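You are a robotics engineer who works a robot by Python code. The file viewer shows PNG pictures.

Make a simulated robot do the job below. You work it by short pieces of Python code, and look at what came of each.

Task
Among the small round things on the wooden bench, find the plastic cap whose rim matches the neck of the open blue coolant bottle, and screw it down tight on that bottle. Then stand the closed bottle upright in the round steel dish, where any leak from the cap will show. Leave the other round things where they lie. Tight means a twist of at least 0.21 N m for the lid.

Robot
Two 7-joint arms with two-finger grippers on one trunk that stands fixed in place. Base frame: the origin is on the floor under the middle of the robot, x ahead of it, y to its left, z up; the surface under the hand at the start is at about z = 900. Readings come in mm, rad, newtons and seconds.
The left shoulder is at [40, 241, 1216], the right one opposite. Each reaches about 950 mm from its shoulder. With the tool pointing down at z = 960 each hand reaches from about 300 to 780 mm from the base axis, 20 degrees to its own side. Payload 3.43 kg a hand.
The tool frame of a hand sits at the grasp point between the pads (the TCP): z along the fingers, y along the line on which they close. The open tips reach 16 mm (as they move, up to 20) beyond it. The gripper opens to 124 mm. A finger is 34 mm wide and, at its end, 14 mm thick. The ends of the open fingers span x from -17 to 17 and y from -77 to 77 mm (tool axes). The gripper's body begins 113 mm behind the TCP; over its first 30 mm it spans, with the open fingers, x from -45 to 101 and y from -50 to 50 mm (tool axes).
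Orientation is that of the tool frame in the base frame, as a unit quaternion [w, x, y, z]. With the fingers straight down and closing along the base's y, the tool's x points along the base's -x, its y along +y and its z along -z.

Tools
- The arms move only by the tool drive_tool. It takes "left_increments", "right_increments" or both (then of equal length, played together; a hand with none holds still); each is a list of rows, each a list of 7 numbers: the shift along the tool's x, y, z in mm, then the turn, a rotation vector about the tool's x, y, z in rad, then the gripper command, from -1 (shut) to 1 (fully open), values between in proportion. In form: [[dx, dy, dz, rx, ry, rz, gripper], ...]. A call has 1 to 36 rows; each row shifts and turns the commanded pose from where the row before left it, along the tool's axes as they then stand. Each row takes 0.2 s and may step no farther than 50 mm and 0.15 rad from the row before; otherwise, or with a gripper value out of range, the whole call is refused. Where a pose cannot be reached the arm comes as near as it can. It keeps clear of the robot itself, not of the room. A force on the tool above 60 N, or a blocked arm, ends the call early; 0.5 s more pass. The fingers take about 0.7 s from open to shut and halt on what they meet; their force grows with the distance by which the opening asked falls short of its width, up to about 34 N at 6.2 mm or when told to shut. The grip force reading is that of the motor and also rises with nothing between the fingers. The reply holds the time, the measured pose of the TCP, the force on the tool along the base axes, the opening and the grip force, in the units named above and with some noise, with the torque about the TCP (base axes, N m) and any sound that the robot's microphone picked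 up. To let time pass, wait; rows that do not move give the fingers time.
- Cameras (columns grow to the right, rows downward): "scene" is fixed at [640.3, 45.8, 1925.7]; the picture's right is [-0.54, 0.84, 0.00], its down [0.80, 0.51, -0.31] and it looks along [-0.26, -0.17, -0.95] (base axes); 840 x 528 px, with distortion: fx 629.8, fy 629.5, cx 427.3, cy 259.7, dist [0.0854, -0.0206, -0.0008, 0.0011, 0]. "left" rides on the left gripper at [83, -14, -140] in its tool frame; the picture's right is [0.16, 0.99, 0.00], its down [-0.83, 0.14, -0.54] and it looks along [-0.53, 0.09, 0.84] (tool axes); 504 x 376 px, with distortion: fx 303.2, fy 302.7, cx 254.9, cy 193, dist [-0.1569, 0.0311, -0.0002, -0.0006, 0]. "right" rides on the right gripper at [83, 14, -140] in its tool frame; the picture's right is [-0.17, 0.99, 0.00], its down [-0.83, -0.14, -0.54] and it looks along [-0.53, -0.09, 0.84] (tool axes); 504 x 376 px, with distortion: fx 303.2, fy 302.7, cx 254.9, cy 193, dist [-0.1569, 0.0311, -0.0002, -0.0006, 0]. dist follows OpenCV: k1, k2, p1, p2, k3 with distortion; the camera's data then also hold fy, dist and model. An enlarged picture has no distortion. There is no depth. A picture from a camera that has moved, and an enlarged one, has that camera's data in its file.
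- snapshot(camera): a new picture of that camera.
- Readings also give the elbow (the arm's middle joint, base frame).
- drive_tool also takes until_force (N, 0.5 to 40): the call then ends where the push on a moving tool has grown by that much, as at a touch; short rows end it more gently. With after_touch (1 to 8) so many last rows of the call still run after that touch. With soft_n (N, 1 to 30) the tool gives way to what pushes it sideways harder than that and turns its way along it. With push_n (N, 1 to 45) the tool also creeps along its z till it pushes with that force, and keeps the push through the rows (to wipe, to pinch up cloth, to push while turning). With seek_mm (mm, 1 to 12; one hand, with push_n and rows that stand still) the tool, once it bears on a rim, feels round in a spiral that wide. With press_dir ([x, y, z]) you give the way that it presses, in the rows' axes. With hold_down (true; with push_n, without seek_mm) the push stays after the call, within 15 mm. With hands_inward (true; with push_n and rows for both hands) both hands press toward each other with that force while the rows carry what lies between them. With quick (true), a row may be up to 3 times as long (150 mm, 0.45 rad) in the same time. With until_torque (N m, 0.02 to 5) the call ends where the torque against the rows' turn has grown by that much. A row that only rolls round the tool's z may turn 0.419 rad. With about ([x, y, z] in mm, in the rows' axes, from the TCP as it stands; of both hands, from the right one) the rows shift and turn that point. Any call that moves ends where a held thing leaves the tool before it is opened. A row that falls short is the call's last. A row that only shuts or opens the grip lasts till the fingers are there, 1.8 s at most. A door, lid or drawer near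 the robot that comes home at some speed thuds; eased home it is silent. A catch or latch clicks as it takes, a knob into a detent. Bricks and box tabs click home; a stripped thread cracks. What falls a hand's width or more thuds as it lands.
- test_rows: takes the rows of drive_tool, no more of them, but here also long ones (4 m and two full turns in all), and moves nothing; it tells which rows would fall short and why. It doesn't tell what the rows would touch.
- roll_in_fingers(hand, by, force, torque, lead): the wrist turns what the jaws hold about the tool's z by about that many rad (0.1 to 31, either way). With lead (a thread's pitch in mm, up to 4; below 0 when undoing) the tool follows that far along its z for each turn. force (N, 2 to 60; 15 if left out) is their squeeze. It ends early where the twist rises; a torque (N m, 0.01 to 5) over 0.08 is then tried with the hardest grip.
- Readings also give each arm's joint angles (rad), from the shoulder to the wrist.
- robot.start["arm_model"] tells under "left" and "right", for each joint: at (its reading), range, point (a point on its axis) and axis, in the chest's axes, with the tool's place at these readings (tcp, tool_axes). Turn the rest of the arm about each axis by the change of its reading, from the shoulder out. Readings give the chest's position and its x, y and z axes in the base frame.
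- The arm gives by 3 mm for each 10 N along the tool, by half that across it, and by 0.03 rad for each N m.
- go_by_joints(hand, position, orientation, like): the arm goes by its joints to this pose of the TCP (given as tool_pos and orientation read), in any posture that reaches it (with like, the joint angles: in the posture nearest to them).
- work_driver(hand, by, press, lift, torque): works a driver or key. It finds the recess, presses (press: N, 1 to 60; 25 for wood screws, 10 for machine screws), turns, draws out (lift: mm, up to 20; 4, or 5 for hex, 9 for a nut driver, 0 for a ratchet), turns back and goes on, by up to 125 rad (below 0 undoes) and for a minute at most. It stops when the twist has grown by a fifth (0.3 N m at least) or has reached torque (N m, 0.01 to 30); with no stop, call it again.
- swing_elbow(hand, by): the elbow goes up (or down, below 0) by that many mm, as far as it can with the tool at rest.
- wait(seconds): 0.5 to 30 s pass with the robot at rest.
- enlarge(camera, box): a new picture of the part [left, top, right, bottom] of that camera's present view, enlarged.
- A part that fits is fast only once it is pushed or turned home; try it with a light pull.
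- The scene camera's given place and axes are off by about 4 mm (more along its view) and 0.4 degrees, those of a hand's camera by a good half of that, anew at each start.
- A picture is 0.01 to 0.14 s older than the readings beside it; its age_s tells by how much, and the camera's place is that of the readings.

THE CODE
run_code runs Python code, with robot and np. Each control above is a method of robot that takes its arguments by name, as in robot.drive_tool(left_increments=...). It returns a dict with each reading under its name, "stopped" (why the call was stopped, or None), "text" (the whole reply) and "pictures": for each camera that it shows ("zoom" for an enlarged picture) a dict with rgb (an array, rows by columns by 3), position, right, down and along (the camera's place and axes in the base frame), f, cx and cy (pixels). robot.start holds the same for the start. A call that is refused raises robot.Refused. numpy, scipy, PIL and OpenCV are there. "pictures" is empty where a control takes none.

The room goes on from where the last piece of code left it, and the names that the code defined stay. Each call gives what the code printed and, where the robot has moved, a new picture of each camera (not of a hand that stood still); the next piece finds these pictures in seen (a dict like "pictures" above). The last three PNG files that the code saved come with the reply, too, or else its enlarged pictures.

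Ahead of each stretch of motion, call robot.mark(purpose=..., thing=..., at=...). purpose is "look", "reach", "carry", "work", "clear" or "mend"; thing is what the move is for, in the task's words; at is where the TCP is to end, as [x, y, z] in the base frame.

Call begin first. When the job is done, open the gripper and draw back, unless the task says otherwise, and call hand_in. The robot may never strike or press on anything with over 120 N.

Request:
begin()

```text
The code runs in /workdir/runs/start0.
time_s: 0.0
left_tool_pos: [315.0, 128.8, 1299.9]
left_orientation: [0.0, 0.03, 1.0, -0.001]
left_contact_force: [0.5, 0.4, 1.1]
left_moment: [0.0, 0.02, 0.0]
left_width: 124.0
left_finger_force: 0.1
left_joint angles: [2.183, 0.621, -1.248, 1.953, -1.803, 2.522, -2.634]
left_elbow: [290.7, 428.1, 1403.6]
right_tool_pos: [289.9, -178.7, 1356.1]
right_orientation: [0.0, 0.031, 1.0, 0.001]
right_contact_force: [0.0, 0.3, -0.4]
right_moment: [-0.01, 0.01, 0.02]
right_width: 124.0
right_finger_force: 0.1
right_joint angles: [2.519, 0.744, -1.508, 1.876, -1.663, 2.559, -2.756]
right_elbow: [205.4, -465.3, 1455.8]
chest position: [0.2, -0.1, 1214.5]
chest axes: [[1.0, 0.0, 0.0], [0.0, 1.0, 0.0], [0.0, 0.0, 1.0]]
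at 0 s; pictures: scene, right, left
```

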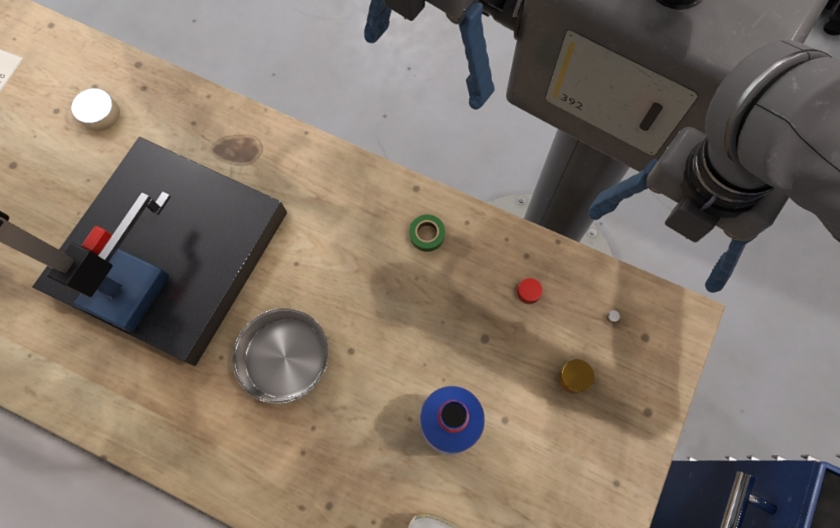

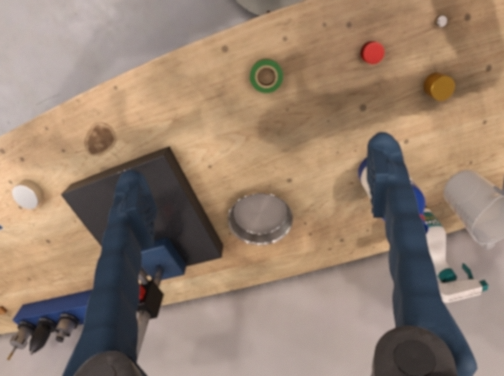

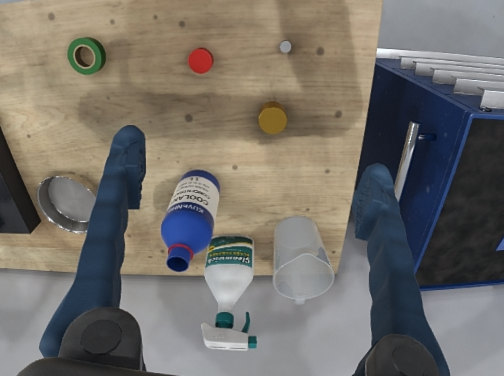

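```python
import json
from PIL import Image
S=robot.start
print(S.keys())
for k,v in S['pictures'].items():
    print(k,{a:(b if a!='rgb' else b.shape) for a,b in v.items()})
print(S['arm_model'])
z1=robot.enlarge(camera='scene',box=[400,360,510,470])['pictures']['zoom']
print({a:(b if a!='rgb' else b.shape) for a,b in z1.items()})
z2=robot.enlarge(camera='scene',box=[500,260,640,410])['pictures']['zoom']
z3=robot.enlarge(camera='left',box=[140,160,260,290])['pictures']['zoom']
```

```text
dict_keys(['stopped', 'text', 'time_s', 'left_tool_pos', 'left_orientation', 'left_contact_force', 'left_moment', 'left_width', 'left_finger_force', 'left_joint angles', 'left_elbow', 'right_tool_pos', 'right_orientation', 'right_contact_force', 'right_moment', 'right_width', 'right_finger_force', 'right_joint angles', 'right_elbow', 'chest position', 'chest axes', 'pictures', 'arm_model'])
scene {'position': array([ 640.3,   45.8, 1925.7]), 'right': array([-0.5375,  0.8433,  0.    ]), 'down': array([ 0.8015,  0.5108, -0.3109]), 'along': array([-0.2622, -0.1671, -0.9504]), 'f': 629.8, 'cx': 427.3, 'cy': 259.7, 'fy': 629.5, 'dist': array([ 0.0854, -0.0206, -0.0008,  0.0011,  0.    ]), 'model': 'radial', 'age_s': 0.026, 'rgb': (528, 840, 3)}
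right {'position': array([ 205.6, -157.8, 1496.6]), 'right': array([0.2259, 0.9742, 0.0015]), 'down': array([ 0.8197, -0.191 ,  0.54  ]), 'along': array([ 0.5263, -0.1207, -0.8417]), 'f': 303.2, 'cx': 254.9, 'cy': 193.0, 'fy': 302.7, 'dist': array([-0.1569,  0.0311, -0.0002, -0.0006,  0.    ]), 'model': 'radial', 'age_s': 0.047, 'rgb': (376, 504, 3)}
left {'position': array([ 230.5,  120.1, 1440.7]), 'right': array([-0.1056,  0.9944, -0.0025]), 'down': array([0.8371, 0.0903, 0.5395]), 'along': array([ 0.5366,  0.0549, -0.842 ]), 'f': 303.2, 'cx': 254.9, 'cy': 193.0, 'fy': 302.7, 'dist': array([-0.1569,  0.0311, -0.0002, -0.0006,  0.    ]), 'model': 'radial', 'age_s': 0.023, 'rgb': (376, 504, 3)}
{'left': {'at': [2.18271, 0.62204, -1.24826, 1.9539, -1.80275, 2.522, -2.63457], 'range': [[-1.15192, 2.96706], [-0.40143, 2.56563], [-2.56563, 2.56563], [0.03491, 2.51327], [-2.86234, 2.86234], [-2.86234, 2.86234], [-3.00197, 3.00197]], 'point': [[40.0, 168.3, 0.0], [40.0, 241.2, 0.0], [113.1, 305.3, 51.3], [292.1, 430.6, 189.0], [314.7, 339.2, 247.7], [315.2, 128.2, 329.3], [315.2, 128.1, 274.3]], 'axis': [[0.0, -1.0, 0.0], [-0.5745, 0.0, 0.8185], [-0.6652, -0.5827, -0.4669], [0.6961, -0.2576, -0.6702], [-0.002, 0.9327, -0.3607], [0.4655, 0.7305, 0.4997], [0.0004, 0.0004, 1.0]], 'slides': [False, False, False, False, False, False, False], 'tcp': [315.1, 128.1, 84.3], 'tool_axes': [[-0.9982, 0.0601, 0.0004], [0.0601, 0.9982, -0.0004], [-0.0004, -0.0004, -1.0]]}, 'right': {'at': [2.51851, 0.74281, -1.50849, 1.8771, -1.66365, 2.55883, -2.75518], 'range': [[-1.15192, 2.96706], [-0.40143, 2.56563], [-2.56563, 2.56563], [0.03491, 2.51327], [-2.86234, 2.86234], [-2.86234, 2.86234], [-3.00197, 3.00197]], 'point': [[40.0, -168.4, 0.0], [40.0, -241.3, 0.0], [87.2, -315.6, 65.7], [208.1,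 -466.0, 237.4], [245.2, -382.9, 300.8], [290.0, -178.2, 386.1], [290.0, -178.1, 331.1]], 'axis': [[0.0, -1.0, 0.0], [0.8121, 0.0, -0.5835], [0.4298, -0.6764, 0.5982], [-0.8351, -0.0459, 0.5482], [0.1978, 0.9049, 0.377], [-0.2766, 0.8212, -0.4992], [0.0, 0.0012, -1.0]], 'slides': [False, False, False, False, False, False, False], 'tcp': [290.0, -177.9, 141.1], 'tool_axes': [[-0.9981, 0.0613, 0.0001], [0.0613, 0.9981, 0.0012], [0.0, 0.0012, -1.0]]}}
{'position': array([ 640.3,   45.8, 1925.7]), 'right': array([-0.5375,  0.8433,  0.    ]), 'down': array([ 0.8015,  0.5108, -0.3109]), 'along': array([-0.2622, -0.1671, -0.9504]), 'f': 3048.0, 'cx': 286.5, 'cy': -484.3, 'age_s': 0.026, 'rgb': (526, 840, 3)}
at 0 s; pictures: 002_zoom.png, 003_zoom.png, 004_zoom.png
```

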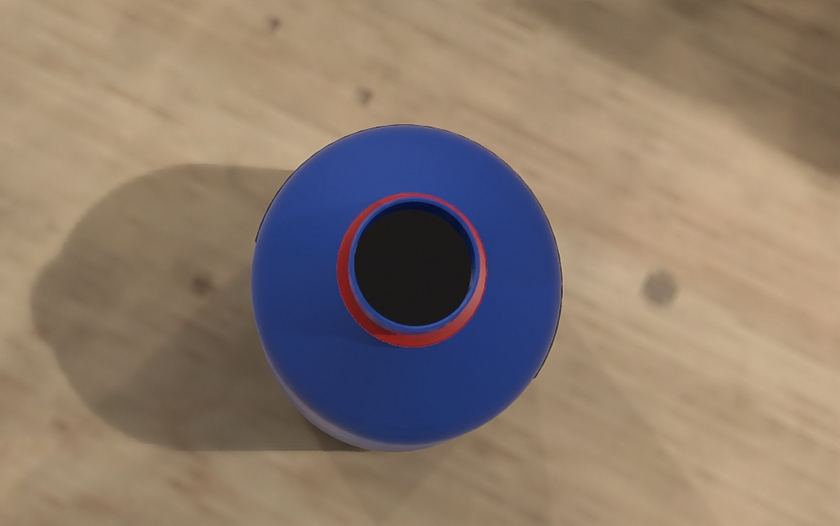

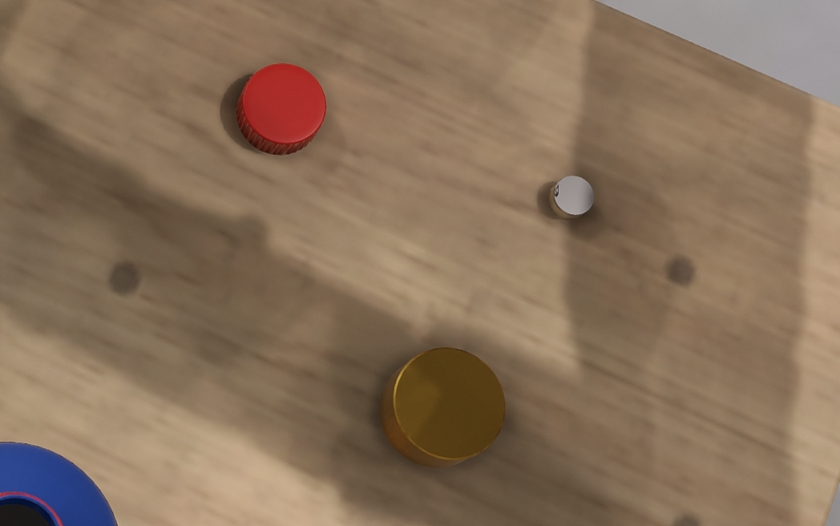

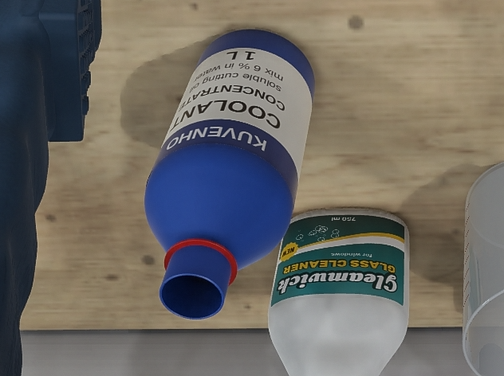

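```python
def zoom(cam,box,name=None):
    z=robot.enlarge(camera=cam,box=box)['pictures']['zoom']
    if name: Image.fromarray(z['rgb']).save(name)
    return z
z4=zoom('left',[165,35,235,88],'a.png')
z5=zoom('left',[145,230,215,283],'b.png')
z6=zoom('scene',[50,70,150,145],'c.png')
for z in (z2,z3,z4,z5,z6): print(z['f'],z['cx'],z['cy'],z['rgb'].shape)
```

```text
2218.5 -78.1 -1.2 (526, 840, 3)
844.7 411.3 94.3 (376, 504, 3)
1878.8 610.1 1041.0 (376, 504, 3)
2031.7 767.5 -249.9 (376, 504, 3)
4463.6 2684.6 1315.8 (526, 840, 3)
at 0 s; pictures: a.png, b.png, c.png
```

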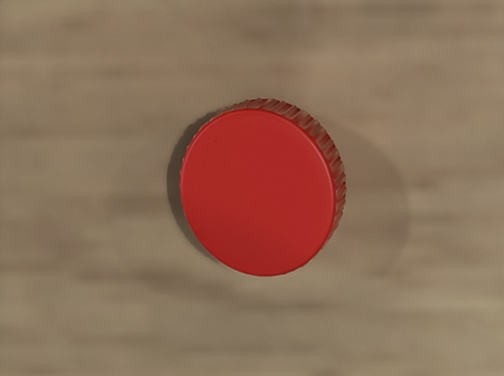

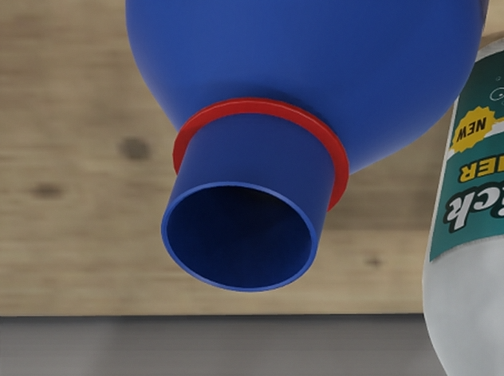

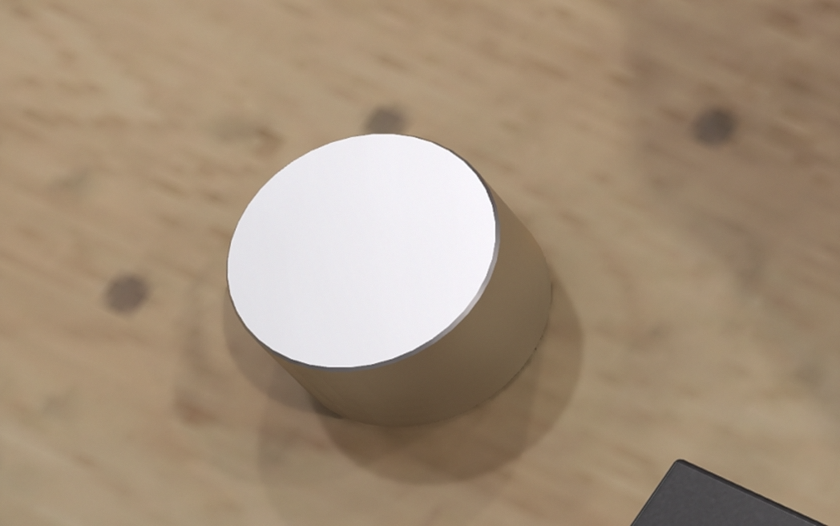

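```python
import cv2
from scipy.optimize import least_squares
from scipy.spatial.transform import Rotation as Rot
def ray(p,uv):
    u,v=uv
    fy=p.get('fy',p['f'])
    if 'dist' in p and p['dist'] is not None:
        K=np.array([[p['f'],0,p['cx']],[0,fy,p['cy']],[0,0,1]])
        x,y=cv2.undistortPoints(np.array([[[u,v]]],float),K,np.array(p['dist'],float))[0,0]
    else:
        x,y=(u-p['cx'])/p['f'],(v-p['cy'])/fy
    d=np.array(p['right'])*x+np.array(p['down'])*y+np.array(p['along'])
    return np.array(p['position'],float),d/np.linalg.norm(d)
def onz(p,uv,z):
    o,d=ray(p,uv); return o+d*(z-o[2])/d[2]
def proj(p,P):
    P=np.atleast_2d(P)-np.array(p['position'])
    C=np.stack([P@np.array(p['right']),P@np.array(p['down']),P@np.array(p['along'])],1)
    fy=p.get('fy',p['f'])
    K=np.array([[p['f'],0,p['cx']],[0,fy,p['cy']],[0,0,1]])
    D=np.array(p['dist'],float) if 'dist' in p else np.zeros(5)
    return cv2.projectPoints(C,np.zeros(3),np.zeros(3),K,D)[0][:,0]
def tri(obs):
    A=np.zeros((3,3));b=np.zeros(3);R=[]
    for p,uv in obs:
        o,d=ray(p,uv);M=np.eye(3)-np.outer(d,d);A+=M;b+=M@o;R.append((M,o))
    X=np.linalg.solve(A,b)
    return X,[round(float(np.linalg.norm(M@(X-o))),2) for M,o in R]
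np.set_printoptions(precision=3,suppress=True)
print('neck',tri([(z1,(414.5,265.5)),(z5,(239.5,237))]))
print('cap',tri([(z2,(283.5,103.5)),(z4,(258,193))]))
zr1=zoom('right',[340,28,410,81],'a.png')
zr2=zoom('right',[210,180,310,255],'b.png')
zs3=zoom('scene',[200,300,360,410],'c.png')
```

```text
neck (array([ 571.614,   40.051, 1123.232]), [1.06, 1.06])
cap (array([315.931,  39.029, 923.406]), [1.07, 1.07])
at 0 s; pictures: a.png, b.png, c.png
```

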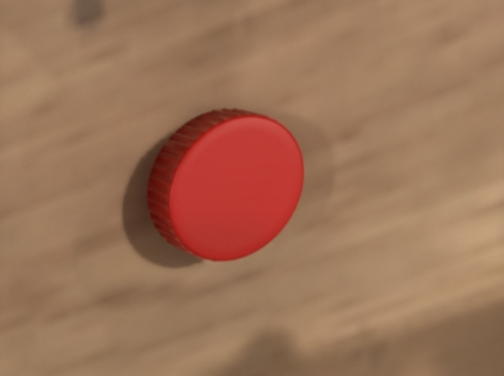

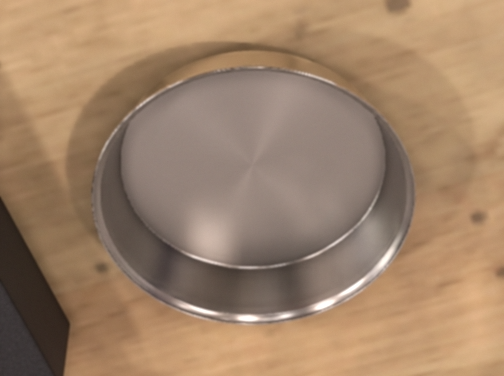

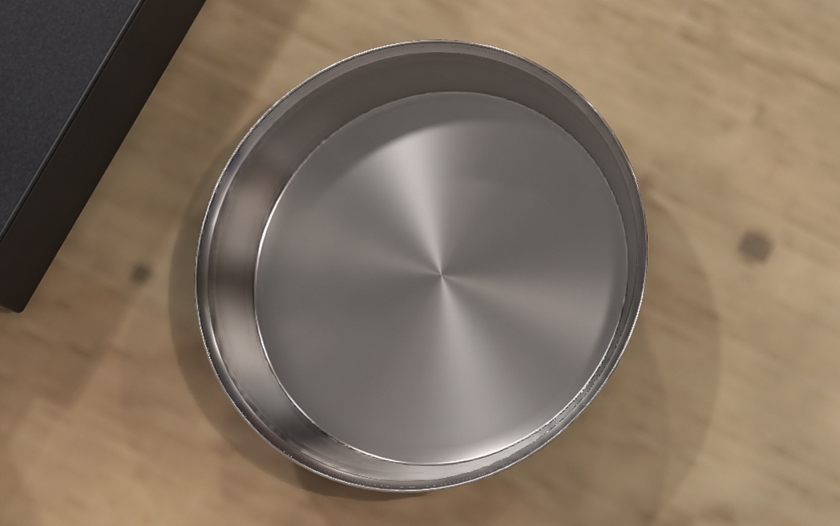

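```python
print('cap',tri([(z2,(283.5,103.5)),(z4,(258,193)),(zr1,(237,187.5))]))
print('cap LR',tri([(z4,(258,193)),(zr1,(237,187.5))]))
print('dish floor',tri([(zs3,(442,274.5)),(zr2,(253,163))]))
def circ(p,pts,z):
    P=np.array([onz(p,uv,z) for uv in pts])[:,:2]
    A=np.c_[2*P,np.ones(len(P))];s=np.linalg.lstsq(A,(P**2).sum(1),rcond=None)[0]
    r=np.sqrt(s[2]+s[0]**2+s[1]**2)
    return np.array([s[0],s[1],z,2*r,np.std(np.linalg.norm(P-s[:2],axis=1))])
for z in (920,923):
    print('cap top L',circ(z4,[(181,185),(252,110),(335,200),(266,276),(200,241),(310,136)],z))
    print('cap top R',circ(zr1,[(170,200),(250,115),(304,172),(220,260)],z))
    print('cap top S',circ(z2,[(241,103),(283,64),(326,104),(283,143)],z))
print('neck S',circ(z1,[(348,265),(481,266),(414,198),(414,333)],1123))
print('neck L',circ(z5,[(161,228),(318,246),(228,182),(250,292)],1123))
for z in (925,930,935,940,945):
    print('dish rim S',circ(zs3,[(196,285),(440,40),(648,245),(400,491)],z),' R',circ(zr2,[(91,200),(250,66),(415,197),(250,323)],z))
print('dish floor',circ(zs3,[(255,290),(455,92),(627,260),(425,464)],903))
# knots on the table
P0=S['pictures']
for name,a,b,c in [('k1',(485,338.5),(189,118),(363,107.5)),('k2',(644,338),(320,50.5),(467,17)),('k3',(646.5,412),(338,113.5),None)]:
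    obs=[(P0['scene'],a),(P0['left'],b)]+([(P0['right'],c)] if c else [])
    print(name,tri(obs))
za=zoom('left',[140,150,360,360],'a.png')
zb=zoom('right',[340,120,504,310],'b.png')
zc=zoom('scene',[340,380,600,528],'c.png')
```

```text
cap (array([316.646,  39.119, 925.376]), [0.97, 1.56, 1.1])
cap LR (array([316.217,  38.477, 927.099]), [1.18, 1.18])
dish floor (array([ 622.998, -237.573,  918.488]), [3.23, 3.23])
cap top L [316.556  37.548 920.     39.221   0.093]
cap top R [319.204  40.818 920.     39.398   0.011]
cap top S [315.1    39.977 920.     39.212   0.351]
cap top L [316.061  38.024 923.     38.995   0.092]
cap top R [318.613  39.785 923.     39.193   0.011]
cap top S [316.07   39.994 923.     39.095   0.35 ]
neck S [ 571.726   41.027 1123.      33.915    0.097]
neck L [ 572.011   38.985 1123.      34.042    0.068]
dish rim S [ 622.261 -240.784  925.     150.134    0.116]  R [ 642.077 -244.883  925.     155.288    0.039]
dish rim S [ 622.351 -239.352  930.     149.384    0.115]  R [ 638.259 -244.122  930.     153.929    0.039]
dish rim S [ 622.441 -237.92   935.     148.634    0.115]  R [ 634.441 -243.36   935.     152.571    0.039]
dish rim S [ 622.531 -236.489  940.     147.884    0.114]  R [ 630.623 -242.598  940.     151.213    0.038]
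dish rim S [ 622.621 -235.057  945.     147.134    0.114]  R [ 626.804 -241.836  945.     149.854    0.038]
dish floor [ 622.297 -238.793  903.     126.162    0.115]
k1 (array([422.943,  17.515, 905.348]), [1.35, 1.24, 1.93])
k2 (array([281.647, 234.245, 903.774]), [0.7, 2.32, 1.7])
k3 (array([384.804, 289.797, 900.016]), [0.14, 0.14])
at 0 s; pictures: a.png, b.png, c.png
```

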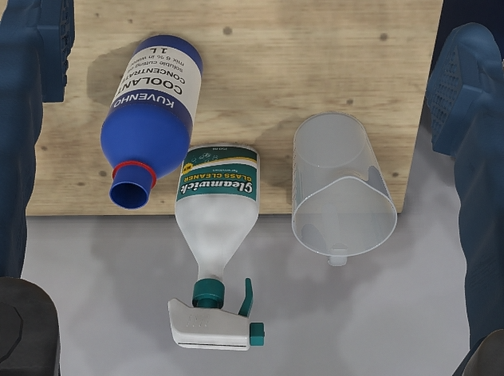

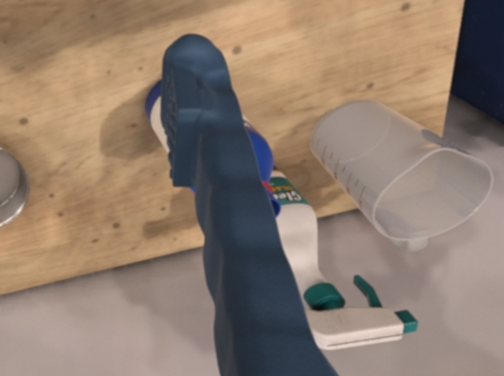

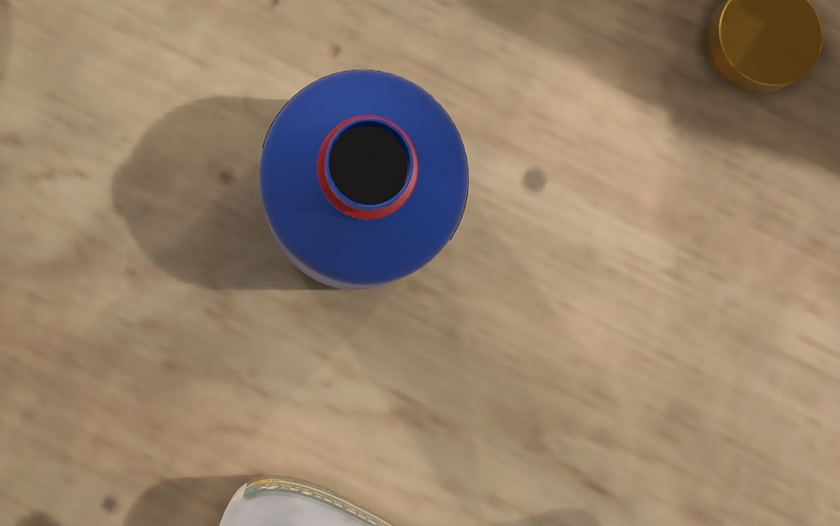

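```python
from PIL import ImageDraw
def ring(c,d,n=72):
    t=np.linspace(0,2*np.pi,n);return np.array(c,float)+np.c_[np.cos(t),np.sin(t),0*t]*d/2
def overlay(p,curves,name,scale=2):
    im=Image.fromarray(p['rgb']);im=im.resize((im.width*scale,im.height*scale),Image.LANCZOS);d=ImageDraw.Draw(im)
    for c in curves:
        uv=(proj(p,c)+0.5)*scale-0.5
        for u,v in uv: d.ellipse([u-1,v-1,u+1,v+1],fill=(0,255,0))
    im.save(name)
print('ring',tri([(z1,(412,270.5)),(z5,(261,164))]))
print('ringL',circ(z5,[(173,155),(250,97),(349,170),(330,210),(195,113),(320,120)],1102))
print('ringS',circ(z1,[(337,270),(412,193),(487,270),(412,348)],1102))
for z in (1040,1050,1060): print('body S',circ(z1,[(252,283),(405,125),(562,290),(300,395)],z))
overlay(z3,[ring([572,39,900],87),ring([572,39,1045],87),ring([572,39,1123],34),ring([572,39,1000],87)],'a.png')
overlay(z4,[ring([316.4,37.7,921],39.2),ring([316.4,37.7,902],40)],'b.png')
print('spray base',onz(za,(222,146),900),'jug',onz(za,(330,143),900))
print('spray nozzle top candidates',[onz(za,(210,345),z) for z in (1150,1180,1200)])
print('spray S',[onz(zc,(262,478),z) for z in (900,1000,1050)])
print('amber',tri([(z2,(449,404)),(P0['left'],(273,121))]))
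print('tape',tri([(P0['scene'],(427,231)),(P0['left'],(85,57))]))
for uv in [(282,203),(187,360),(141,138),(34,287)]: print('press base',onz(P0['scene'],uv,945))
print('press corner',tri([(P0['scene'],(282,203)),(P0['right'],(163,156))]))
AM=S['arm_model'];CH=np.array(S['chest position'])
def fk(h,q,full=False):
    m=AM[h];R=np.eye(3);t=np.zeros(3);pts=[]
    for i in range(7):
        a=np.array(m['axis'][i]);a=a/np.linalg.norm(a);p=np.array(m['point'][i])
        pts.append(R@p+t+CH)
        Ri=Rot.from_rotvec(a*(q[i]-m['at'][i])).as_matrix()
        t=t+R@(p-Ri@p);R=R@Ri
    P=R@np.array(m['tcp'])+t+CH;M=R@np.array(m['tool_axes']).T
    return (P,M,pts) if full else (P,M)
def q2R(q): return Rot.from_quat([q[1],q[2],q[3],q[0]]).as_matrix()
def R2q(R):
    x,y,z,w=Rot.from_matrix(R).as_quat();return [w,x,y,z]
for h in('left','right'):
    print(fk(h,S[h+'_joint angles']),q2R(S[h+'_orientation']))
```

```text
ring (array([ 571.18 ,   40.064, 1101.138]), [1.04, 1.04])
ringL [ 569.937   39.374 1102.      40.079    0.14 ]
ringS [ 571.341   41.002 1102.      39.573    0.057]
body S [ 569.417   41.09  1040.      87.236    0.19 ]
body S [ 570.218   41.143 1050.      86.251    0.188]
body S [ 571.018   41.197 1060.      85.266    0.186]
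spray base [699.21  114.105 900.   ] jug [677.671 262.489 900.   ]
spray nozzle top candidates [array([ 752.3  ,  121.888, 1150.   ]), array([ 698.451,  121.703, 1180.   ]), array([ 662.551,  121.58 , 1200.   ])]
spray S [array([700.609,  72.532, 900.   ]), array([ 694.729,   69.926, 1000.   ]), array([ 691.789,   68.623, 1050.   ])]
amber (array([401.234, 169.218, 936.998]), [0.81, 0.81])
tape (array([ 320.215, -159.074,  922.937]), [0.63, 0.63])
press base [ 416.47  -386.387  945.   ]
press base [ 705.706 -351.214  945.   ]
press base [ 448.731 -659.024  945.   ]
press base [ 740.806 -624.139  945.   ]
press corner (array([ 417.442, -389.754,  951.394]), [5.66, 5.66])
(array([ 315.368,  127.645, 1299.058]), array([[-0.998,  0.06 ,  0.   ],
       [ 0.06 ,  0.998, -0.001],
       [-0.   , -0.001, -1.   ]])) [[-0.998  0.06  -0.   ]
 [ 0.06   0.998 -0.002]
 [-0.    -0.002 -1.   ]]
(array([ 290.1  , -178.208, 1356.141]), array([[-0.998,  0.061,  0.   ],
       [ 0.061,  0.998,  0.003],
       [ 0.   ,  0.003, -1.   ]])) [[-0.998  0.062  0.   ]
 [ 0.062  0.998  0.002]
 [ 0.     0.002 -1.   ]]
at 0 s; pictures: a.png, b.png
```

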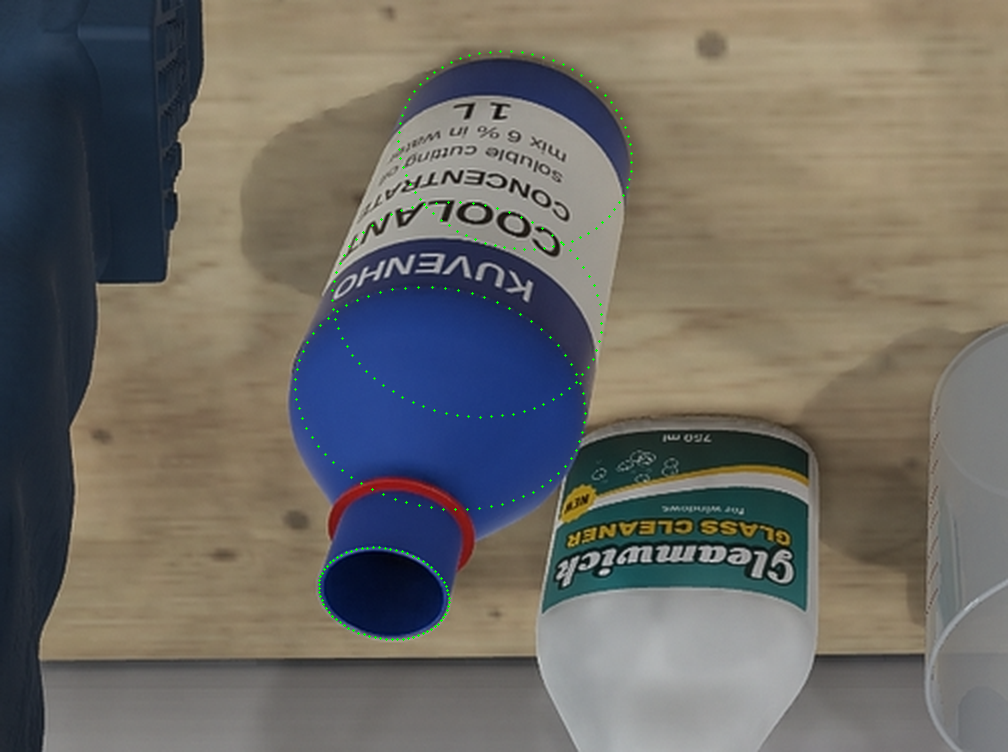

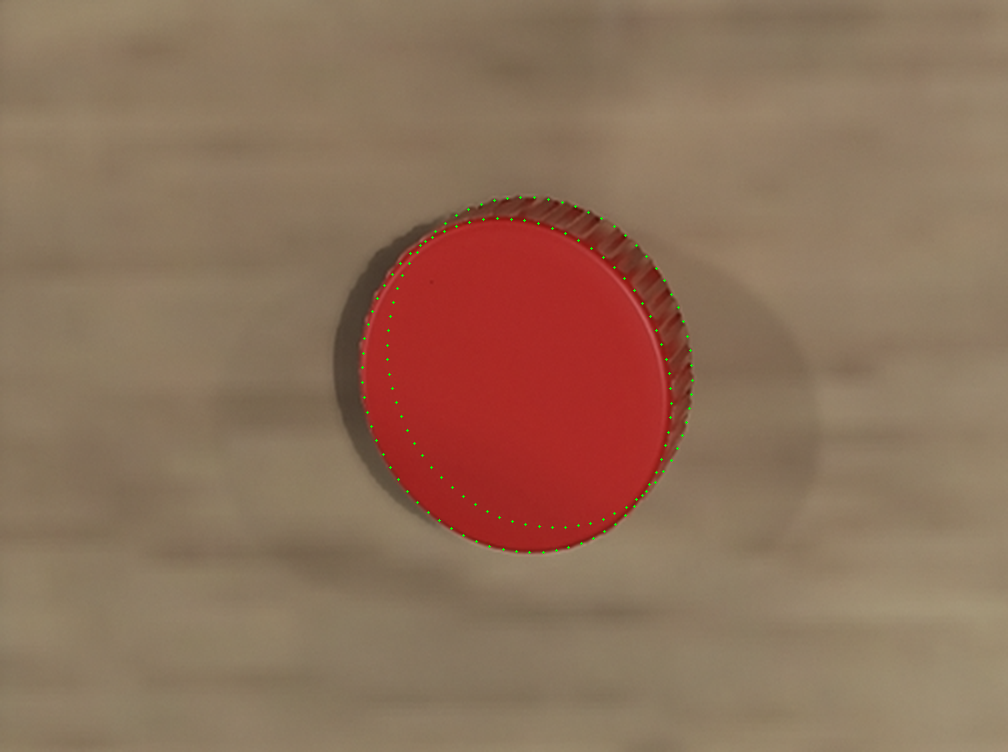

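```python
def down(yaw):  # fingers down, yaw about base z (deg)
    return Rot.from_euler('z',yaw,degrees=True).as_matrix()@np.diag([-1.,1,-1])
def side(az,tilt):  # fingers along azimuth az, tilted down, camera on top
    a,t=np.radians([az,tilt])
    z=np.array([np.cos(a)*np.cos(t),np.sin(a)*np.cos(t),-np.sin(t)])
    x=np.array([np.cos(a)*np.sin(t),np.sin(a)*np.sin(t),np.cos(t)])
    return np.c_[x,np.cross(z,x),z]
def side2(az,tilt): # camera below
    return side(az,tilt)@np.diag([-1.,-1,1])
def rows_from(start,poses):
    p,R=start;out=[]
    for P,M,g in poses:
        out.append([*(R.T@(np.array(P,float)-p)),*Rot.from_matrix(R.T@M).as_rotvec(),g]);p,R=np.array(P,float),M
    return [[float(x) for x in r] for r in out]
def pose(r,h): return np.array(r[h+'_tool_pos'],float),q2R(r[h+'_orientation'])
def test(h,start,poses,extra=[]):
    r=robot.test_rows(**{h+'_increments':rows_from(start,poses)+extra});return r
r=test('left',pose(S,'left'),[([316,38,1000],down(0),0),([316,38,923],down(0),0),([400,38,1150],down(0),0),([572,40,1150],down(0),0),([572,40,1130],down(0),0)])
print(r)
r=test('right',pose(S,'right'),[([316,38,1000],down(0),0),([316,38,923],down(0),0),([400,38,1150],down(0),0),([572,40,1150],down(0),0),([572,40,1130],down(0),0)],[[0,0,0,0,0,1,0]]*6)
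print(r)
```

```text
{'stopped': None, 'text': 'every row is in reach', 'every row is in reach': '', 'pictures': {}}
{'stopped': None, 'text': 'right hand would fall short: row 1, 2, 3, 4, 5, 6, 7, 8, 9, 10, 11 (row 1: the arm would meet the other arm; short by 72.0 mm and 0.0 rad; another posture of the arm reaches the last pose)', 'right hand would fall short': 'row 1, 2, 3, 4, 5, 6, 7, 8, 9, 10, 11 (row 1: the arm would meet the other arm; short by 72.0 mm and 0.0 rad; another posture of the arm reaches the last pose)', 'pictures': {}}
at 0 s; pictures: scene
```

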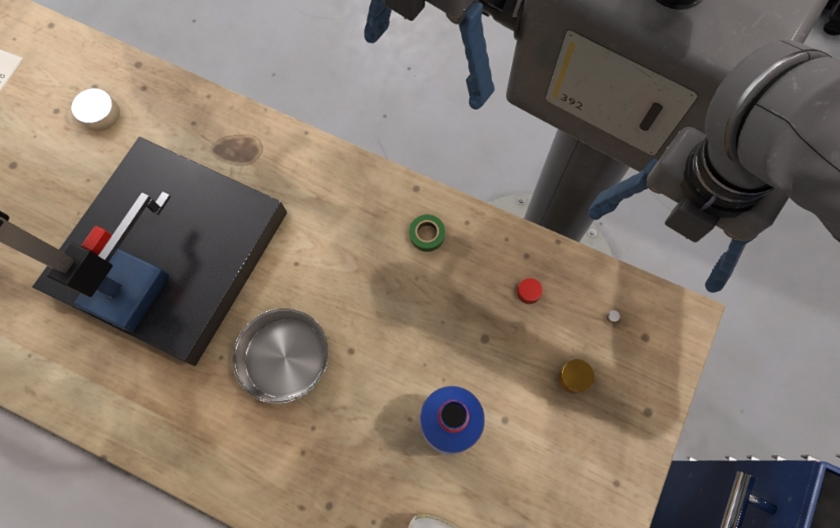

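```python
base=[([316,38,1000],down(0),0),([316,38,923],down(0),0),([400,38,1150],down(0),0),([572,40,1150],down(0),0),([572,40,1130],down(0),0)]
print(test('left',pose(S,'left'),base,[[0,0,0,0,0,0.25,0]]*26)['text'])
print(test('left',pose(S,'left'),base,[[0,0,0,0,0,-0.25,0]]*26)['text'])
B=np.array([572,40,1015.]);D=np.array([623,-239,1018.])
for f in (side2,side):
  for az in (30,45,60):
    for tilt in (10,20,30):
        M=f(az,tilt);M2=f(5,tilt)
        h=np.array([np.cos(np.radians(az)),np.sin(np.radians(az)),0])
        ps=[]
        if f is side: ps.append(([380,-200,1250],down(-80),1))
        ps+=[(B-h*110+[0,0,20],M,1),(B,M,1),(B+[0,0,70],M,1),(D+[0,0,70],M2,1),(D,M2,1),(D+[-110,0,40],M2,1)]
        rr=rows_from(pose(S,'right'),ps)
        lr=rows_from(pose(S,'left'),[([316,238,1100],down(0),0)]*len(ps))
        print(f.__name__,az,tilt,robot.test_rows(left_increments=lr,right_increments=rr)['text'])
```

```text
left hand would fall short: row 7, 8, 9, 10, 11, 12, 13, 14, 15, 16, 17, 18, 19 (row 7: joint 7 at its end (1 is at the shoulder); short by 0.0 mm and 0.227 rad; another posture of the arm reaches the last pose)
left hand would fall short: row 31 (row 31: joint 5, 7 at its end (1 is at the shoulder); short by 1.0 mm and 0.244 rad; another posture of the arm reaches the last pose)
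side2 30 10 right hand would fall short: row 1, 2, 3, 4, 5, 6 (row 1: joint 4 at its end (1 is at the shoulder); short by 209.0 mm and 0.785 rad; no clear posture reaches the last pose from here; it does with the tool turned by [0.052, 0.0, 0.262] rad about the base axes)
side2 30 20 right hand would fall short: row 1, 2, 3, 4, 5, 6 (row 1: joint 4 at its end (1 is at the shoulder); short by 180.0 mm and 0.611 rad; no clear posture reaches the last pose from here; it does with the tool turned by [0.052, 0.192, 0.175] rad about the base axes)
side2 30 30 right hand would fall short: row 1, 2, 3, 4, 5, 6 (row 1: joint 4 at its end (1 is at the shoulder); short by 134.0 mm and 0.384 rad; no clear posture reaches the last pose from here; it does with the tool turned by [-0.105, 0.175, -0.157] rad about the base axes)
side2 45 10 right hand would fall short: row 1, 2, 3, 4, 5, 6 (row 1: joint 4 at its end (1 is at the shoulder); short by 204.0 mm and 0.82 rad; no clear posture reaches the last pose from here; it does with the tool turned by [0.052, 0.0, 0.262] rad about the base axes)
side2 45 20 right hand would fall short: row 1, 2, 3, 4, 5, 6 (row 1: joint 4 at its end (1 is at the shoulder); short by 171.0 mm and 0.611 rad; no clear posture reaches the last pose from here; it does with the tool turned by [0.052, 0.192, 0.175] rad about the base axes)
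side2 45 30 right hand would fall short: row 4, 5, 6 (row 4: joint 5 at its end (1 is at the shoulder); short by 85.0 mm and 0.209 rad; no clear posture reaches the last pose from here; it does with the tool turned by [-0.105, 0.175, -0.157] rad about the base axes)
side2 60 10 right hand would fall short: row 1, 4, 5, 6 (row 1: joint 4 at its end (1 is at the shoulder); short by 160.0 mm and 0.681 rad; no clear posture reaches the last pose from here; it does with the tool turned by [0.052, 0.0, 0.262] rad about the base axes)
side2 60 20 right hand would fall short: row 4, 5, 6 (row 4: joint 5 at its end (1 is at the shoulder); short by 146.0 mm and 0.506 rad; no clear posture reaches the last pose from here; it does with the tool turned by [0.052, 0.192, 0.175] rad about the base axes)
side2 60 30 right hand would fall short: row 4, 5, 6 (row 4: joint 5 at its end (1 is at the shoulder); short by 28.0 mm and 0.105 rad; no clear posture reaches the last pose from here; it does with the tool turned by [-0.105, 0.175, -0.157] rad about the base axes)
side 30 10 right hand would fall short: row 2, 3, 4, 5, 6, 7 (row 2: joint 4 at its end (1 is at the shoulder); short by 116.0 mm and 0.698 rad; no clear posture reaches the last pose from here; it does with the tool turned by [0.052, 0.0, 0.262] rad about the base axes)
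side 30 20 right hand would fall short: row 2, 3, 4, 5, 6, 7 (row 2: joint 4 at its end (1 is at the shoulder); short by 91.0 mm and 0.524 rad; no clear posture reaches the last pose from here; it does with the tool turned by [0.087, 0.0, 0.244] rad about the base axes)
side 30 30 right hand would fall short: row 2, 3, 4, 5, 6, 7 (row 2: joint 4, 5 at its end (1 is at the shoulder); short by 36.0 mm and 0.192 rad; no clear posture reaches the last pose from here; it does with the tool turned by [0.122, 0.017, 0.227] rad about the base axes)
side 45 10 right hand would fall short: row 4, 5, 6, 7 (row 4: joint 5 at its end (1 is at the shoulder); short by 67.0 mm and 0.0 rad; no clear posture reaches the last pose from here; it does with the tool turned by [0.052, 0.0, 0.262] rad about the base axes)
side 45 20 right hand would fall short: row 2, 3, 4, 5, 6, 7 (row 2: joint 5 at its end (1 is at the shoulder); short by 5.0 mm and 0.017 rad; no clear posture reaches the last pose from here; it does with the tool turned by [0.087, 0.0, 0.244] rad about the base axes)
side 45 30 right hand would fall short: row 5, 6, 7 (row 5: joint 5 at its end (1 is at the shoulder); short by 91.0 mm and 0.227 rad; no clear posture reaches the last pose from here; it does with the tool turned by [0.122, 0.017, 0.227] rad about the base axes)
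side 60 10 right hand would fall short: row 5, 6, 7 (row 5: joint 5 at its end (1 is at the shoulder); short by 155.0 mm and 0.541 rad; no clear posture reaches the last pose from here; it does with the tool turned by [0.052, 0.0, 0.262] rad about the base axes)
side 60 20 right hand would fall short: row 5, 6, 7 (row 5: joint 5 at its end (1 is at the shoulder); short by 145.0 mm and 0.506 rad; no clear posture reaches the last pose from here; it does with the tool turned by [0.087, 0.0, 0.244] rad about the base axes)
side 60 30 right hand would fall short: row 5, 6, 7 (row 5: joint 5 at its end (1 is at the shoulder); short by 34.0 mm and 0.122 rad; no clear posture reaches the last pose from here; it does with the tool turned by [0.122, 0.017, 0.227] rad about the base axes)
at 0 s; pictures: scene
```

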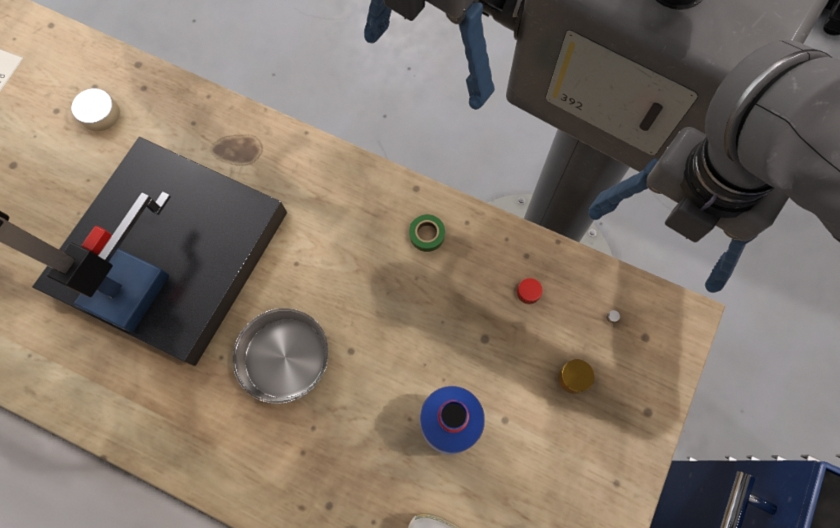

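```python
for f in (side2,side):
  for az in (-45,-55,-65,-75):
    for tilt in (10,20,30):
        M=f(az,tilt);M2=f(az,tilt)
        h=np.array([np.cos(np.radians(az)),np.sin(np.radians(az)),0])
        ps=[]
        if f is side: ps.append(([430,200,1250],down(80),1))
        ps+=[(B-h*90+[0,0,20],M,1),(B,M,1),(B+[0,0,70],M,1),(D+[0,0,70],M2,1),(D,M2,1),(D-h*110+[0,0,40],M2,1)]
        lr=rows_from(pose(S,'left'),ps)
        print(f.__name__,az,tilt,robot.test_rows(left_increments=lr)['text'][:170])
```

```text
side2 -45 10 left hand would fall short: row 1, 2, 4, 5, 6 (row 1: joint 4 at its end (1 is at the shoulder); short by 163.0 mm and 0.768 rad; another posture of the arm reaches the l
side2 -45 20 left hand would fall short: row 1, 4, 5, 6 (row 1: joint 4 at its end (1 is at the shoulder); short by 126.0 mm and 0.541 rad; another posture of the arm reaches the last
side2 -45 30 left hand would fall short: row 6 (row 6: joint 5 at its end (1 is at the shoulder); short by 18.0 mm and 0.0 rad; another posture of the arm reaches the last pose)
side2 -55 10 left hand would fall short: row 6 (row 6: joint 5, 7 at its end (1 is at the shoulder); short by 39.0 mm and 0.0 rad; another posture of the arm reaches the last pose)
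side2 -55 20 every row is in reach
side2 -55 30 every row is in reach
side2 -65 10 every row is in reach
side2 -65 20 left hand would fall short: row 1, 2 (row 1: joint 7 at its end (1 is at the shoulder); short by 52.0 mm and 0.244 rad; another posture of the arm reaches the last pose)
side2 -65 30 left hand would fall short: row 1, 2, 3, 4 (row 1: joint 7 at its end (1 is at the shoulder); short by 74.0 mm and 0.314 rad; another posture of the arm reaches the last 
side2 -75 10 left hand would fall short: row 1, 2, 3, 4 (row 1: joint 7 at its end (1 is at the shoulder); short by 125.0 mm and 0.628 rad; another posture of the arm reaches the last
side2 -75 20 left hand would fall short: row 1, 2, 3, 4, 5, 6 (row 1: joint 7 at its end (1 is at the shoulder); short by 117.0 mm and 0.576 rad; another posture of the arm reaches th
side2 -75 30 left hand would fall short: row 1, 2, 3, 4, 5, 6 (row 1: joint 7 at its end (1 is at the shoulder); short by 146.0 mm and 0.663 rad; another posture of the arm reaches th
side -45 10 left hand would fall short: row 5, 6, 7 (row 5: joint 5 at its end (1 is at the shoulder); short by 220.0 mm and 0.0 rad; another posture of the arm reaches the last pose
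side -45 20 left hand would fall short: row 5, 6, 7 (row 5: joint 5 at its end (1 is at the shoulder); short by 194.0 mm and 0.0 rad; another posture of the arm reaches the last pose
side -45 30 left hand would fall short: row 7 (row 7: joint 5 at its end (1 is at the shoulder); short by 18.0 mm and 0.0 rad; another posture of the arm reaches the last pose)
side -55 10 every row is in reach
side -55 20 every row is in reach
side -55 30 every row is in reach
side -65 10 every row is in reach
side -65 20 every row is in reach
side -65 30 every row is in reach
side -75 10 every row is in reach
side -75 20 every row is in reach
side -75 30 every row is in reach
at 0 s; pictures: scene
```

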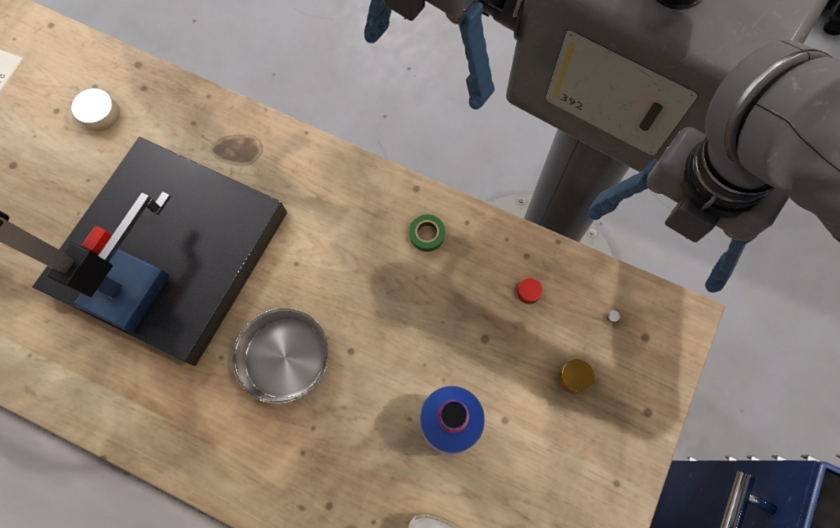

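```python
from scipy.spatial.transform import Slerp
from math import comb
def ease(n,a=3,b=3):
    w=np.ones(n)
    for i in range(min(a,n)): w[i]=min(w[i],(i+1)/(a+1))
    for i in range(min(b,n)): w[-1-i]=min(w[-1-i],(i+1)/(b+1))
    return np.cumsum(w)/w.sum()
def bez(ctrl,s):
    c=np.array(ctrl,float);n=len(c)-1;t=np.linspace(0,1,400)
    P=sum(comb(n,k)*np.outer(t**k*(1-t)**(n-k),c[k]) for k in range(n+1))
    L=np.r_[0,np.cumsum(np.linalg.norm(np.diff(P,axis=0),axis=1))]
    if L[-1]<1e-9: return np.repeat(c[:1],len(s),0)
    L/=L[-1]
    return np.stack([np.interp(s,L,P[:,i]) for i in range(3)],1)
def path(start,ctrl,M,n,g,a=3,b=3,rot=(0,1)):
    s=ease(n,a,b);P=bez([start[0]]+list(ctrl),s)
    sl=Slerp([0,1],Rot.from_matrix([start[1],M]))
    Ms=sl(np.clip((s-rot[0])/(rot[1]-rot[0]),0,1)).as_matrix()
    G=g if np.ndim(g) else [g]*n
    return [(P[i],Ms[i],G[i]) for i in range(n)]
def mx(rows):
    r=np.array(rows);return len(r),np.linalg.norm(r[:,:3],axis=1).max().round(1),np.linalg.norm(r[:,3:6],axis=1).max().round(3)
def gw(w): return w/62-1
AZ=-62;TILT=15
ML=side(AZ,TILT);hL=np.array([np.cos(np.radians(AZ)),np.sin(np.radians(AZ)),0])
B=np.array([571.5,39.5,1012.])
preB=B-ML[:,2]*85
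pL=path(pose(S,'left'),[[380,200,1230],preB-ML[:,2]*90+[0,0,25],preB],ML,20,1)
rL=rows_from(pose(S,'left'),pL);print(mx(rL),preB)
print(robot.test_rows(left_increments=rL)['text'])
for P,M,g in pL[8:]:
    tips=[P+M@np.array([0,y,18]) for y in(-77,77)]
    print(P.round(),[ (t.round(),np.linalg.norm(t[:2]-B[:2]).round()) for t in tips])
# whole sequence, coarse
for yaw in (0,20,40):
    Lp=[pL[6],pL[12],pL[-1],(B,ML,1)];Rp=[(*pose(S,'right'),1)]*4
    Rp+=[([316,38,1000],down(yaw),0),([316,38,923],down(yaw),0),([380,20,1150],down(yaw),0),([572,40,1160],down(yaw),0),([572,40,1125],down(yaw),-0.3)]
    Rp+=[([572,40,1125],down(yaw-20*k),-0.3) for k in range(1,21)]
    Lp+=[(B,ML,0.4)]*(len(Rp)-len(Lp))
    print(yaw,robot.test_rows(left_increments=rows_from(pose(S,'left'),Lp),right_increments=rows_from(pose(S,'right'),Rp))['text'])
```

```text
(20, np.float64(21.8), np.float64(0.138)) [ 532.955  111.993 1034.   ]
every row is in reach
[ 414.  176. 1182.] [(array([ 466.,  119., 1197.]), np.float64(132.0)), (array([ 358.,  212., 1139.]), np.float64(274.0))]
[ 428.  176. 1165.] [(array([ 486.,  126., 1182.]), np.float64(121.0)), (array([ 367.,  202., 1123.]), np.float64(262.0))]
[ 441.  175. 1148.] [(array([ 506.,  132., 1165.]), np.float64(114.0)), (array([ 376.,  191., 1107.]), np.float64(248.0))]
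[ 455.  172. 1131.] [(array([ 524.,  137., 1148.]), np.float64(109.0)), (array([ 386.,  179., 1093.]), np.float64(232.0))]
[ 468.  168. 1115.] [(array([ 541.,  142., 1130.]), np.float64(107.0)), (array([ 398.,  164., 1079.]), np.float64(214.0))]
[ 481.  162. 1098.] [(array([ 557.,  145., 1112.]), np.float64(107.0)), (array([ 410.,  149., 1067.]), np.float64(195.0))]
[ 494.  155. 1082.] [(array([ 572.,  147., 1093.]), np.float64(107.0)), (array([ 423.,  132., 1056.]), np.float64(175.0))]
[ 506.  146. 1067.] [(array([ 585.,  146., 1074.]), np.float64(107.0)), (array([ 437.,  113., 1046.]), np.float64(154.0))]
[ 518.  134. 1052.] [(array([ 596.,  143., 1055.]), np.float64(106.0)), (array([ 451.,   94., 1038.]), np.float64(132.0))]
[ 526.  124. 1043.] [(array([ 603.,  139., 1042.]), np.float64(104.0)), (array([ 462.,   78., 1033.]), np.float64(116.0))]
[ 531.  116. 1037.] [(array([ 607.,  135., 1033.]), np.float64(102.0)), (array([ 470.,   66., 1030.]), np.float64(105.0))]
[ 533.  112. 1034.] [(array([ 609.,  133., 1029.]), np.float64(101.0)), (array([ 473.,   60., 1029.]), np.float64(101.0))]
0 right hand would fall short: row 27, 28, 29 (row 27: joint 5, 7 at its end (1 is at the shoulder); short by 1.0 mm and 0.105 rad; another posture of the arm reaches the last pose)
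20 right hand would fall short: row 8, 9, 28, 29 (row 8: joint 7 at its end (1 is at the shoulder); short by 31.0 mm and 0.0 rad; another posture of the arm reaches the last pose)
40 right hand would fall short: row 8, 9, 10, 29 (row 8: joint 7 at its end (1 is at the shoulder); short by 137.0 mm and 0.017 rad; another posture of the arm reaches the last pose)
at 0 s; pictures: scene
```

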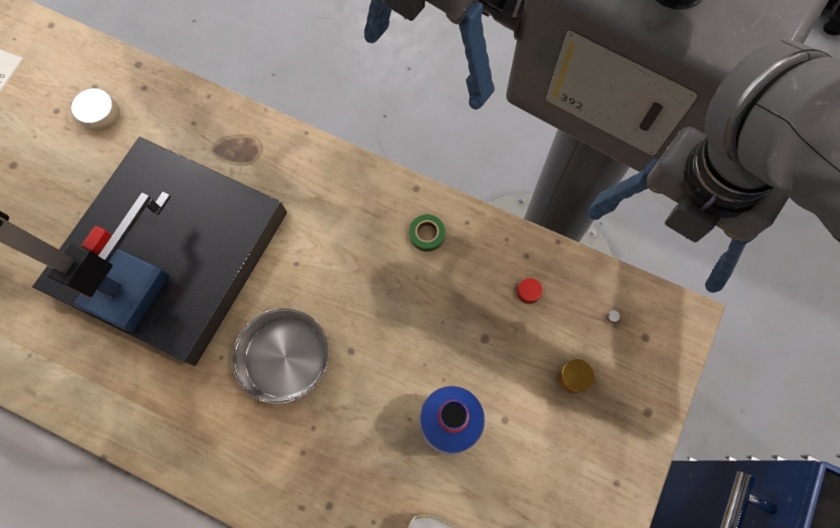

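```python
cmd={'left':pose(S,'left'),'right':pose(S,'right')}
def go(L=None,R=None,**kw):
    a={}
    if L is not None: a['left_increments']=rows_from(cmd['left'],L)
    if R is not None: a['right_increments']=rows_from(cmd['right'],R)
    r=robot.drive_tool(**a,**kw)
    for h,p in(('left',L),('right',R)):
        if p is not None:
            m=pose(r,h)
            print(h,'err',m[0]-p[-1][0],Rot.from_matrix(m[1]@p[-1][1].T).as_rotvec())
            cmd[h]=m if (r['stopped'] or 'push_n' in kw) else (np.array(p[-1][0],float),p[-1][1])
    print(r['stopped']);print(r['text'])
    return r
robot.mark(purpose='reach',thing='blue coolant bottle',at=B.tolist())
r=go(L=pL)
```

```text
left err [-0.055 -0.193  0.3  ] [-0.001 -0.004 -0.003]
None
time_s: 4.6
left_tool_pos: [532.9, 111.8, 1034.3]
left_orientation: [0.314, 0.678, -0.41, 0.523]
left_contact_force: [0.5, -0.2, 0.5]
left_moment: [0.02, 0.01, -0.05]
left_width: 124.0
left_finger_force: 0.0
left_joint angles: [0.798, 1.108, -1.0, 2.084, -1.408, 0.412, -0.745]
left_elbow: [185.7, 556.5, 1098.3]
right_tool_pos: [289.8, -178.7, 1356.1]
right_orientation: [0.0, 0.031, 1.0, 0.001]
right_contact_force: [-0.4, -0.4, 0.3]
right_moment: [0.0, 0.0, 0.0]
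right_width: 124.0
right_finger_force: 0.1
right_joint angles: [2.519, 0.744, -1.508, 1.876, -1.663, 2.559, -2.756]
right_elbow: [205.4, -465.3, 1455.8]
left joints allow a turn about the tool's z of: [2.269, -6.109]
chest position: [0.2, -0.1, 1214.5]
chest axes: [[1.0, 0.0, 0.0], [0.0, 1.0, 0.0], [0.0, 0.0, 1.0]]
at 5 s; pictures: scene, left
```

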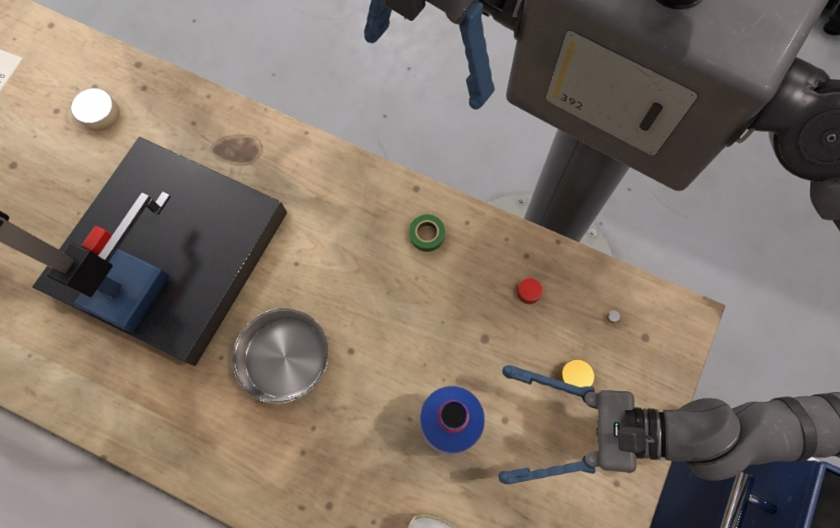

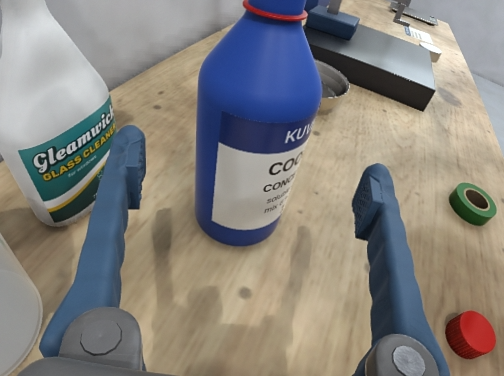

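```python
P1=dict(seen)
zl1=zoom('left',[170,0,350,255]);zl2=zoom('left',[430,300,504,370])
overlay(zl1,[ring([571.5,39.5,z],87) for z in(900,950,1000,1045)]+[ring([571.5,39.5,1101],40)],'a.png')
overlay(zl2,[ring([316.4,37.7,921],39.2),ring([316.4,37.7,902],40)],'b.png')
zs=zoom('scene',[400,350,620,500])
P,M=pose(r,'left')
tips=[np.array([P+M@np.array([x,y,16]) for x in(-17,0,17) for y in(-77,-62,62,77)])]
overlay(zs,tips+[ring([571.5,39.5,1123],34),ring([571.5,39.5,1045],87)],'c.png',1)
```

```text
at 5 s; pictures: a.png, b.png, c.png
```

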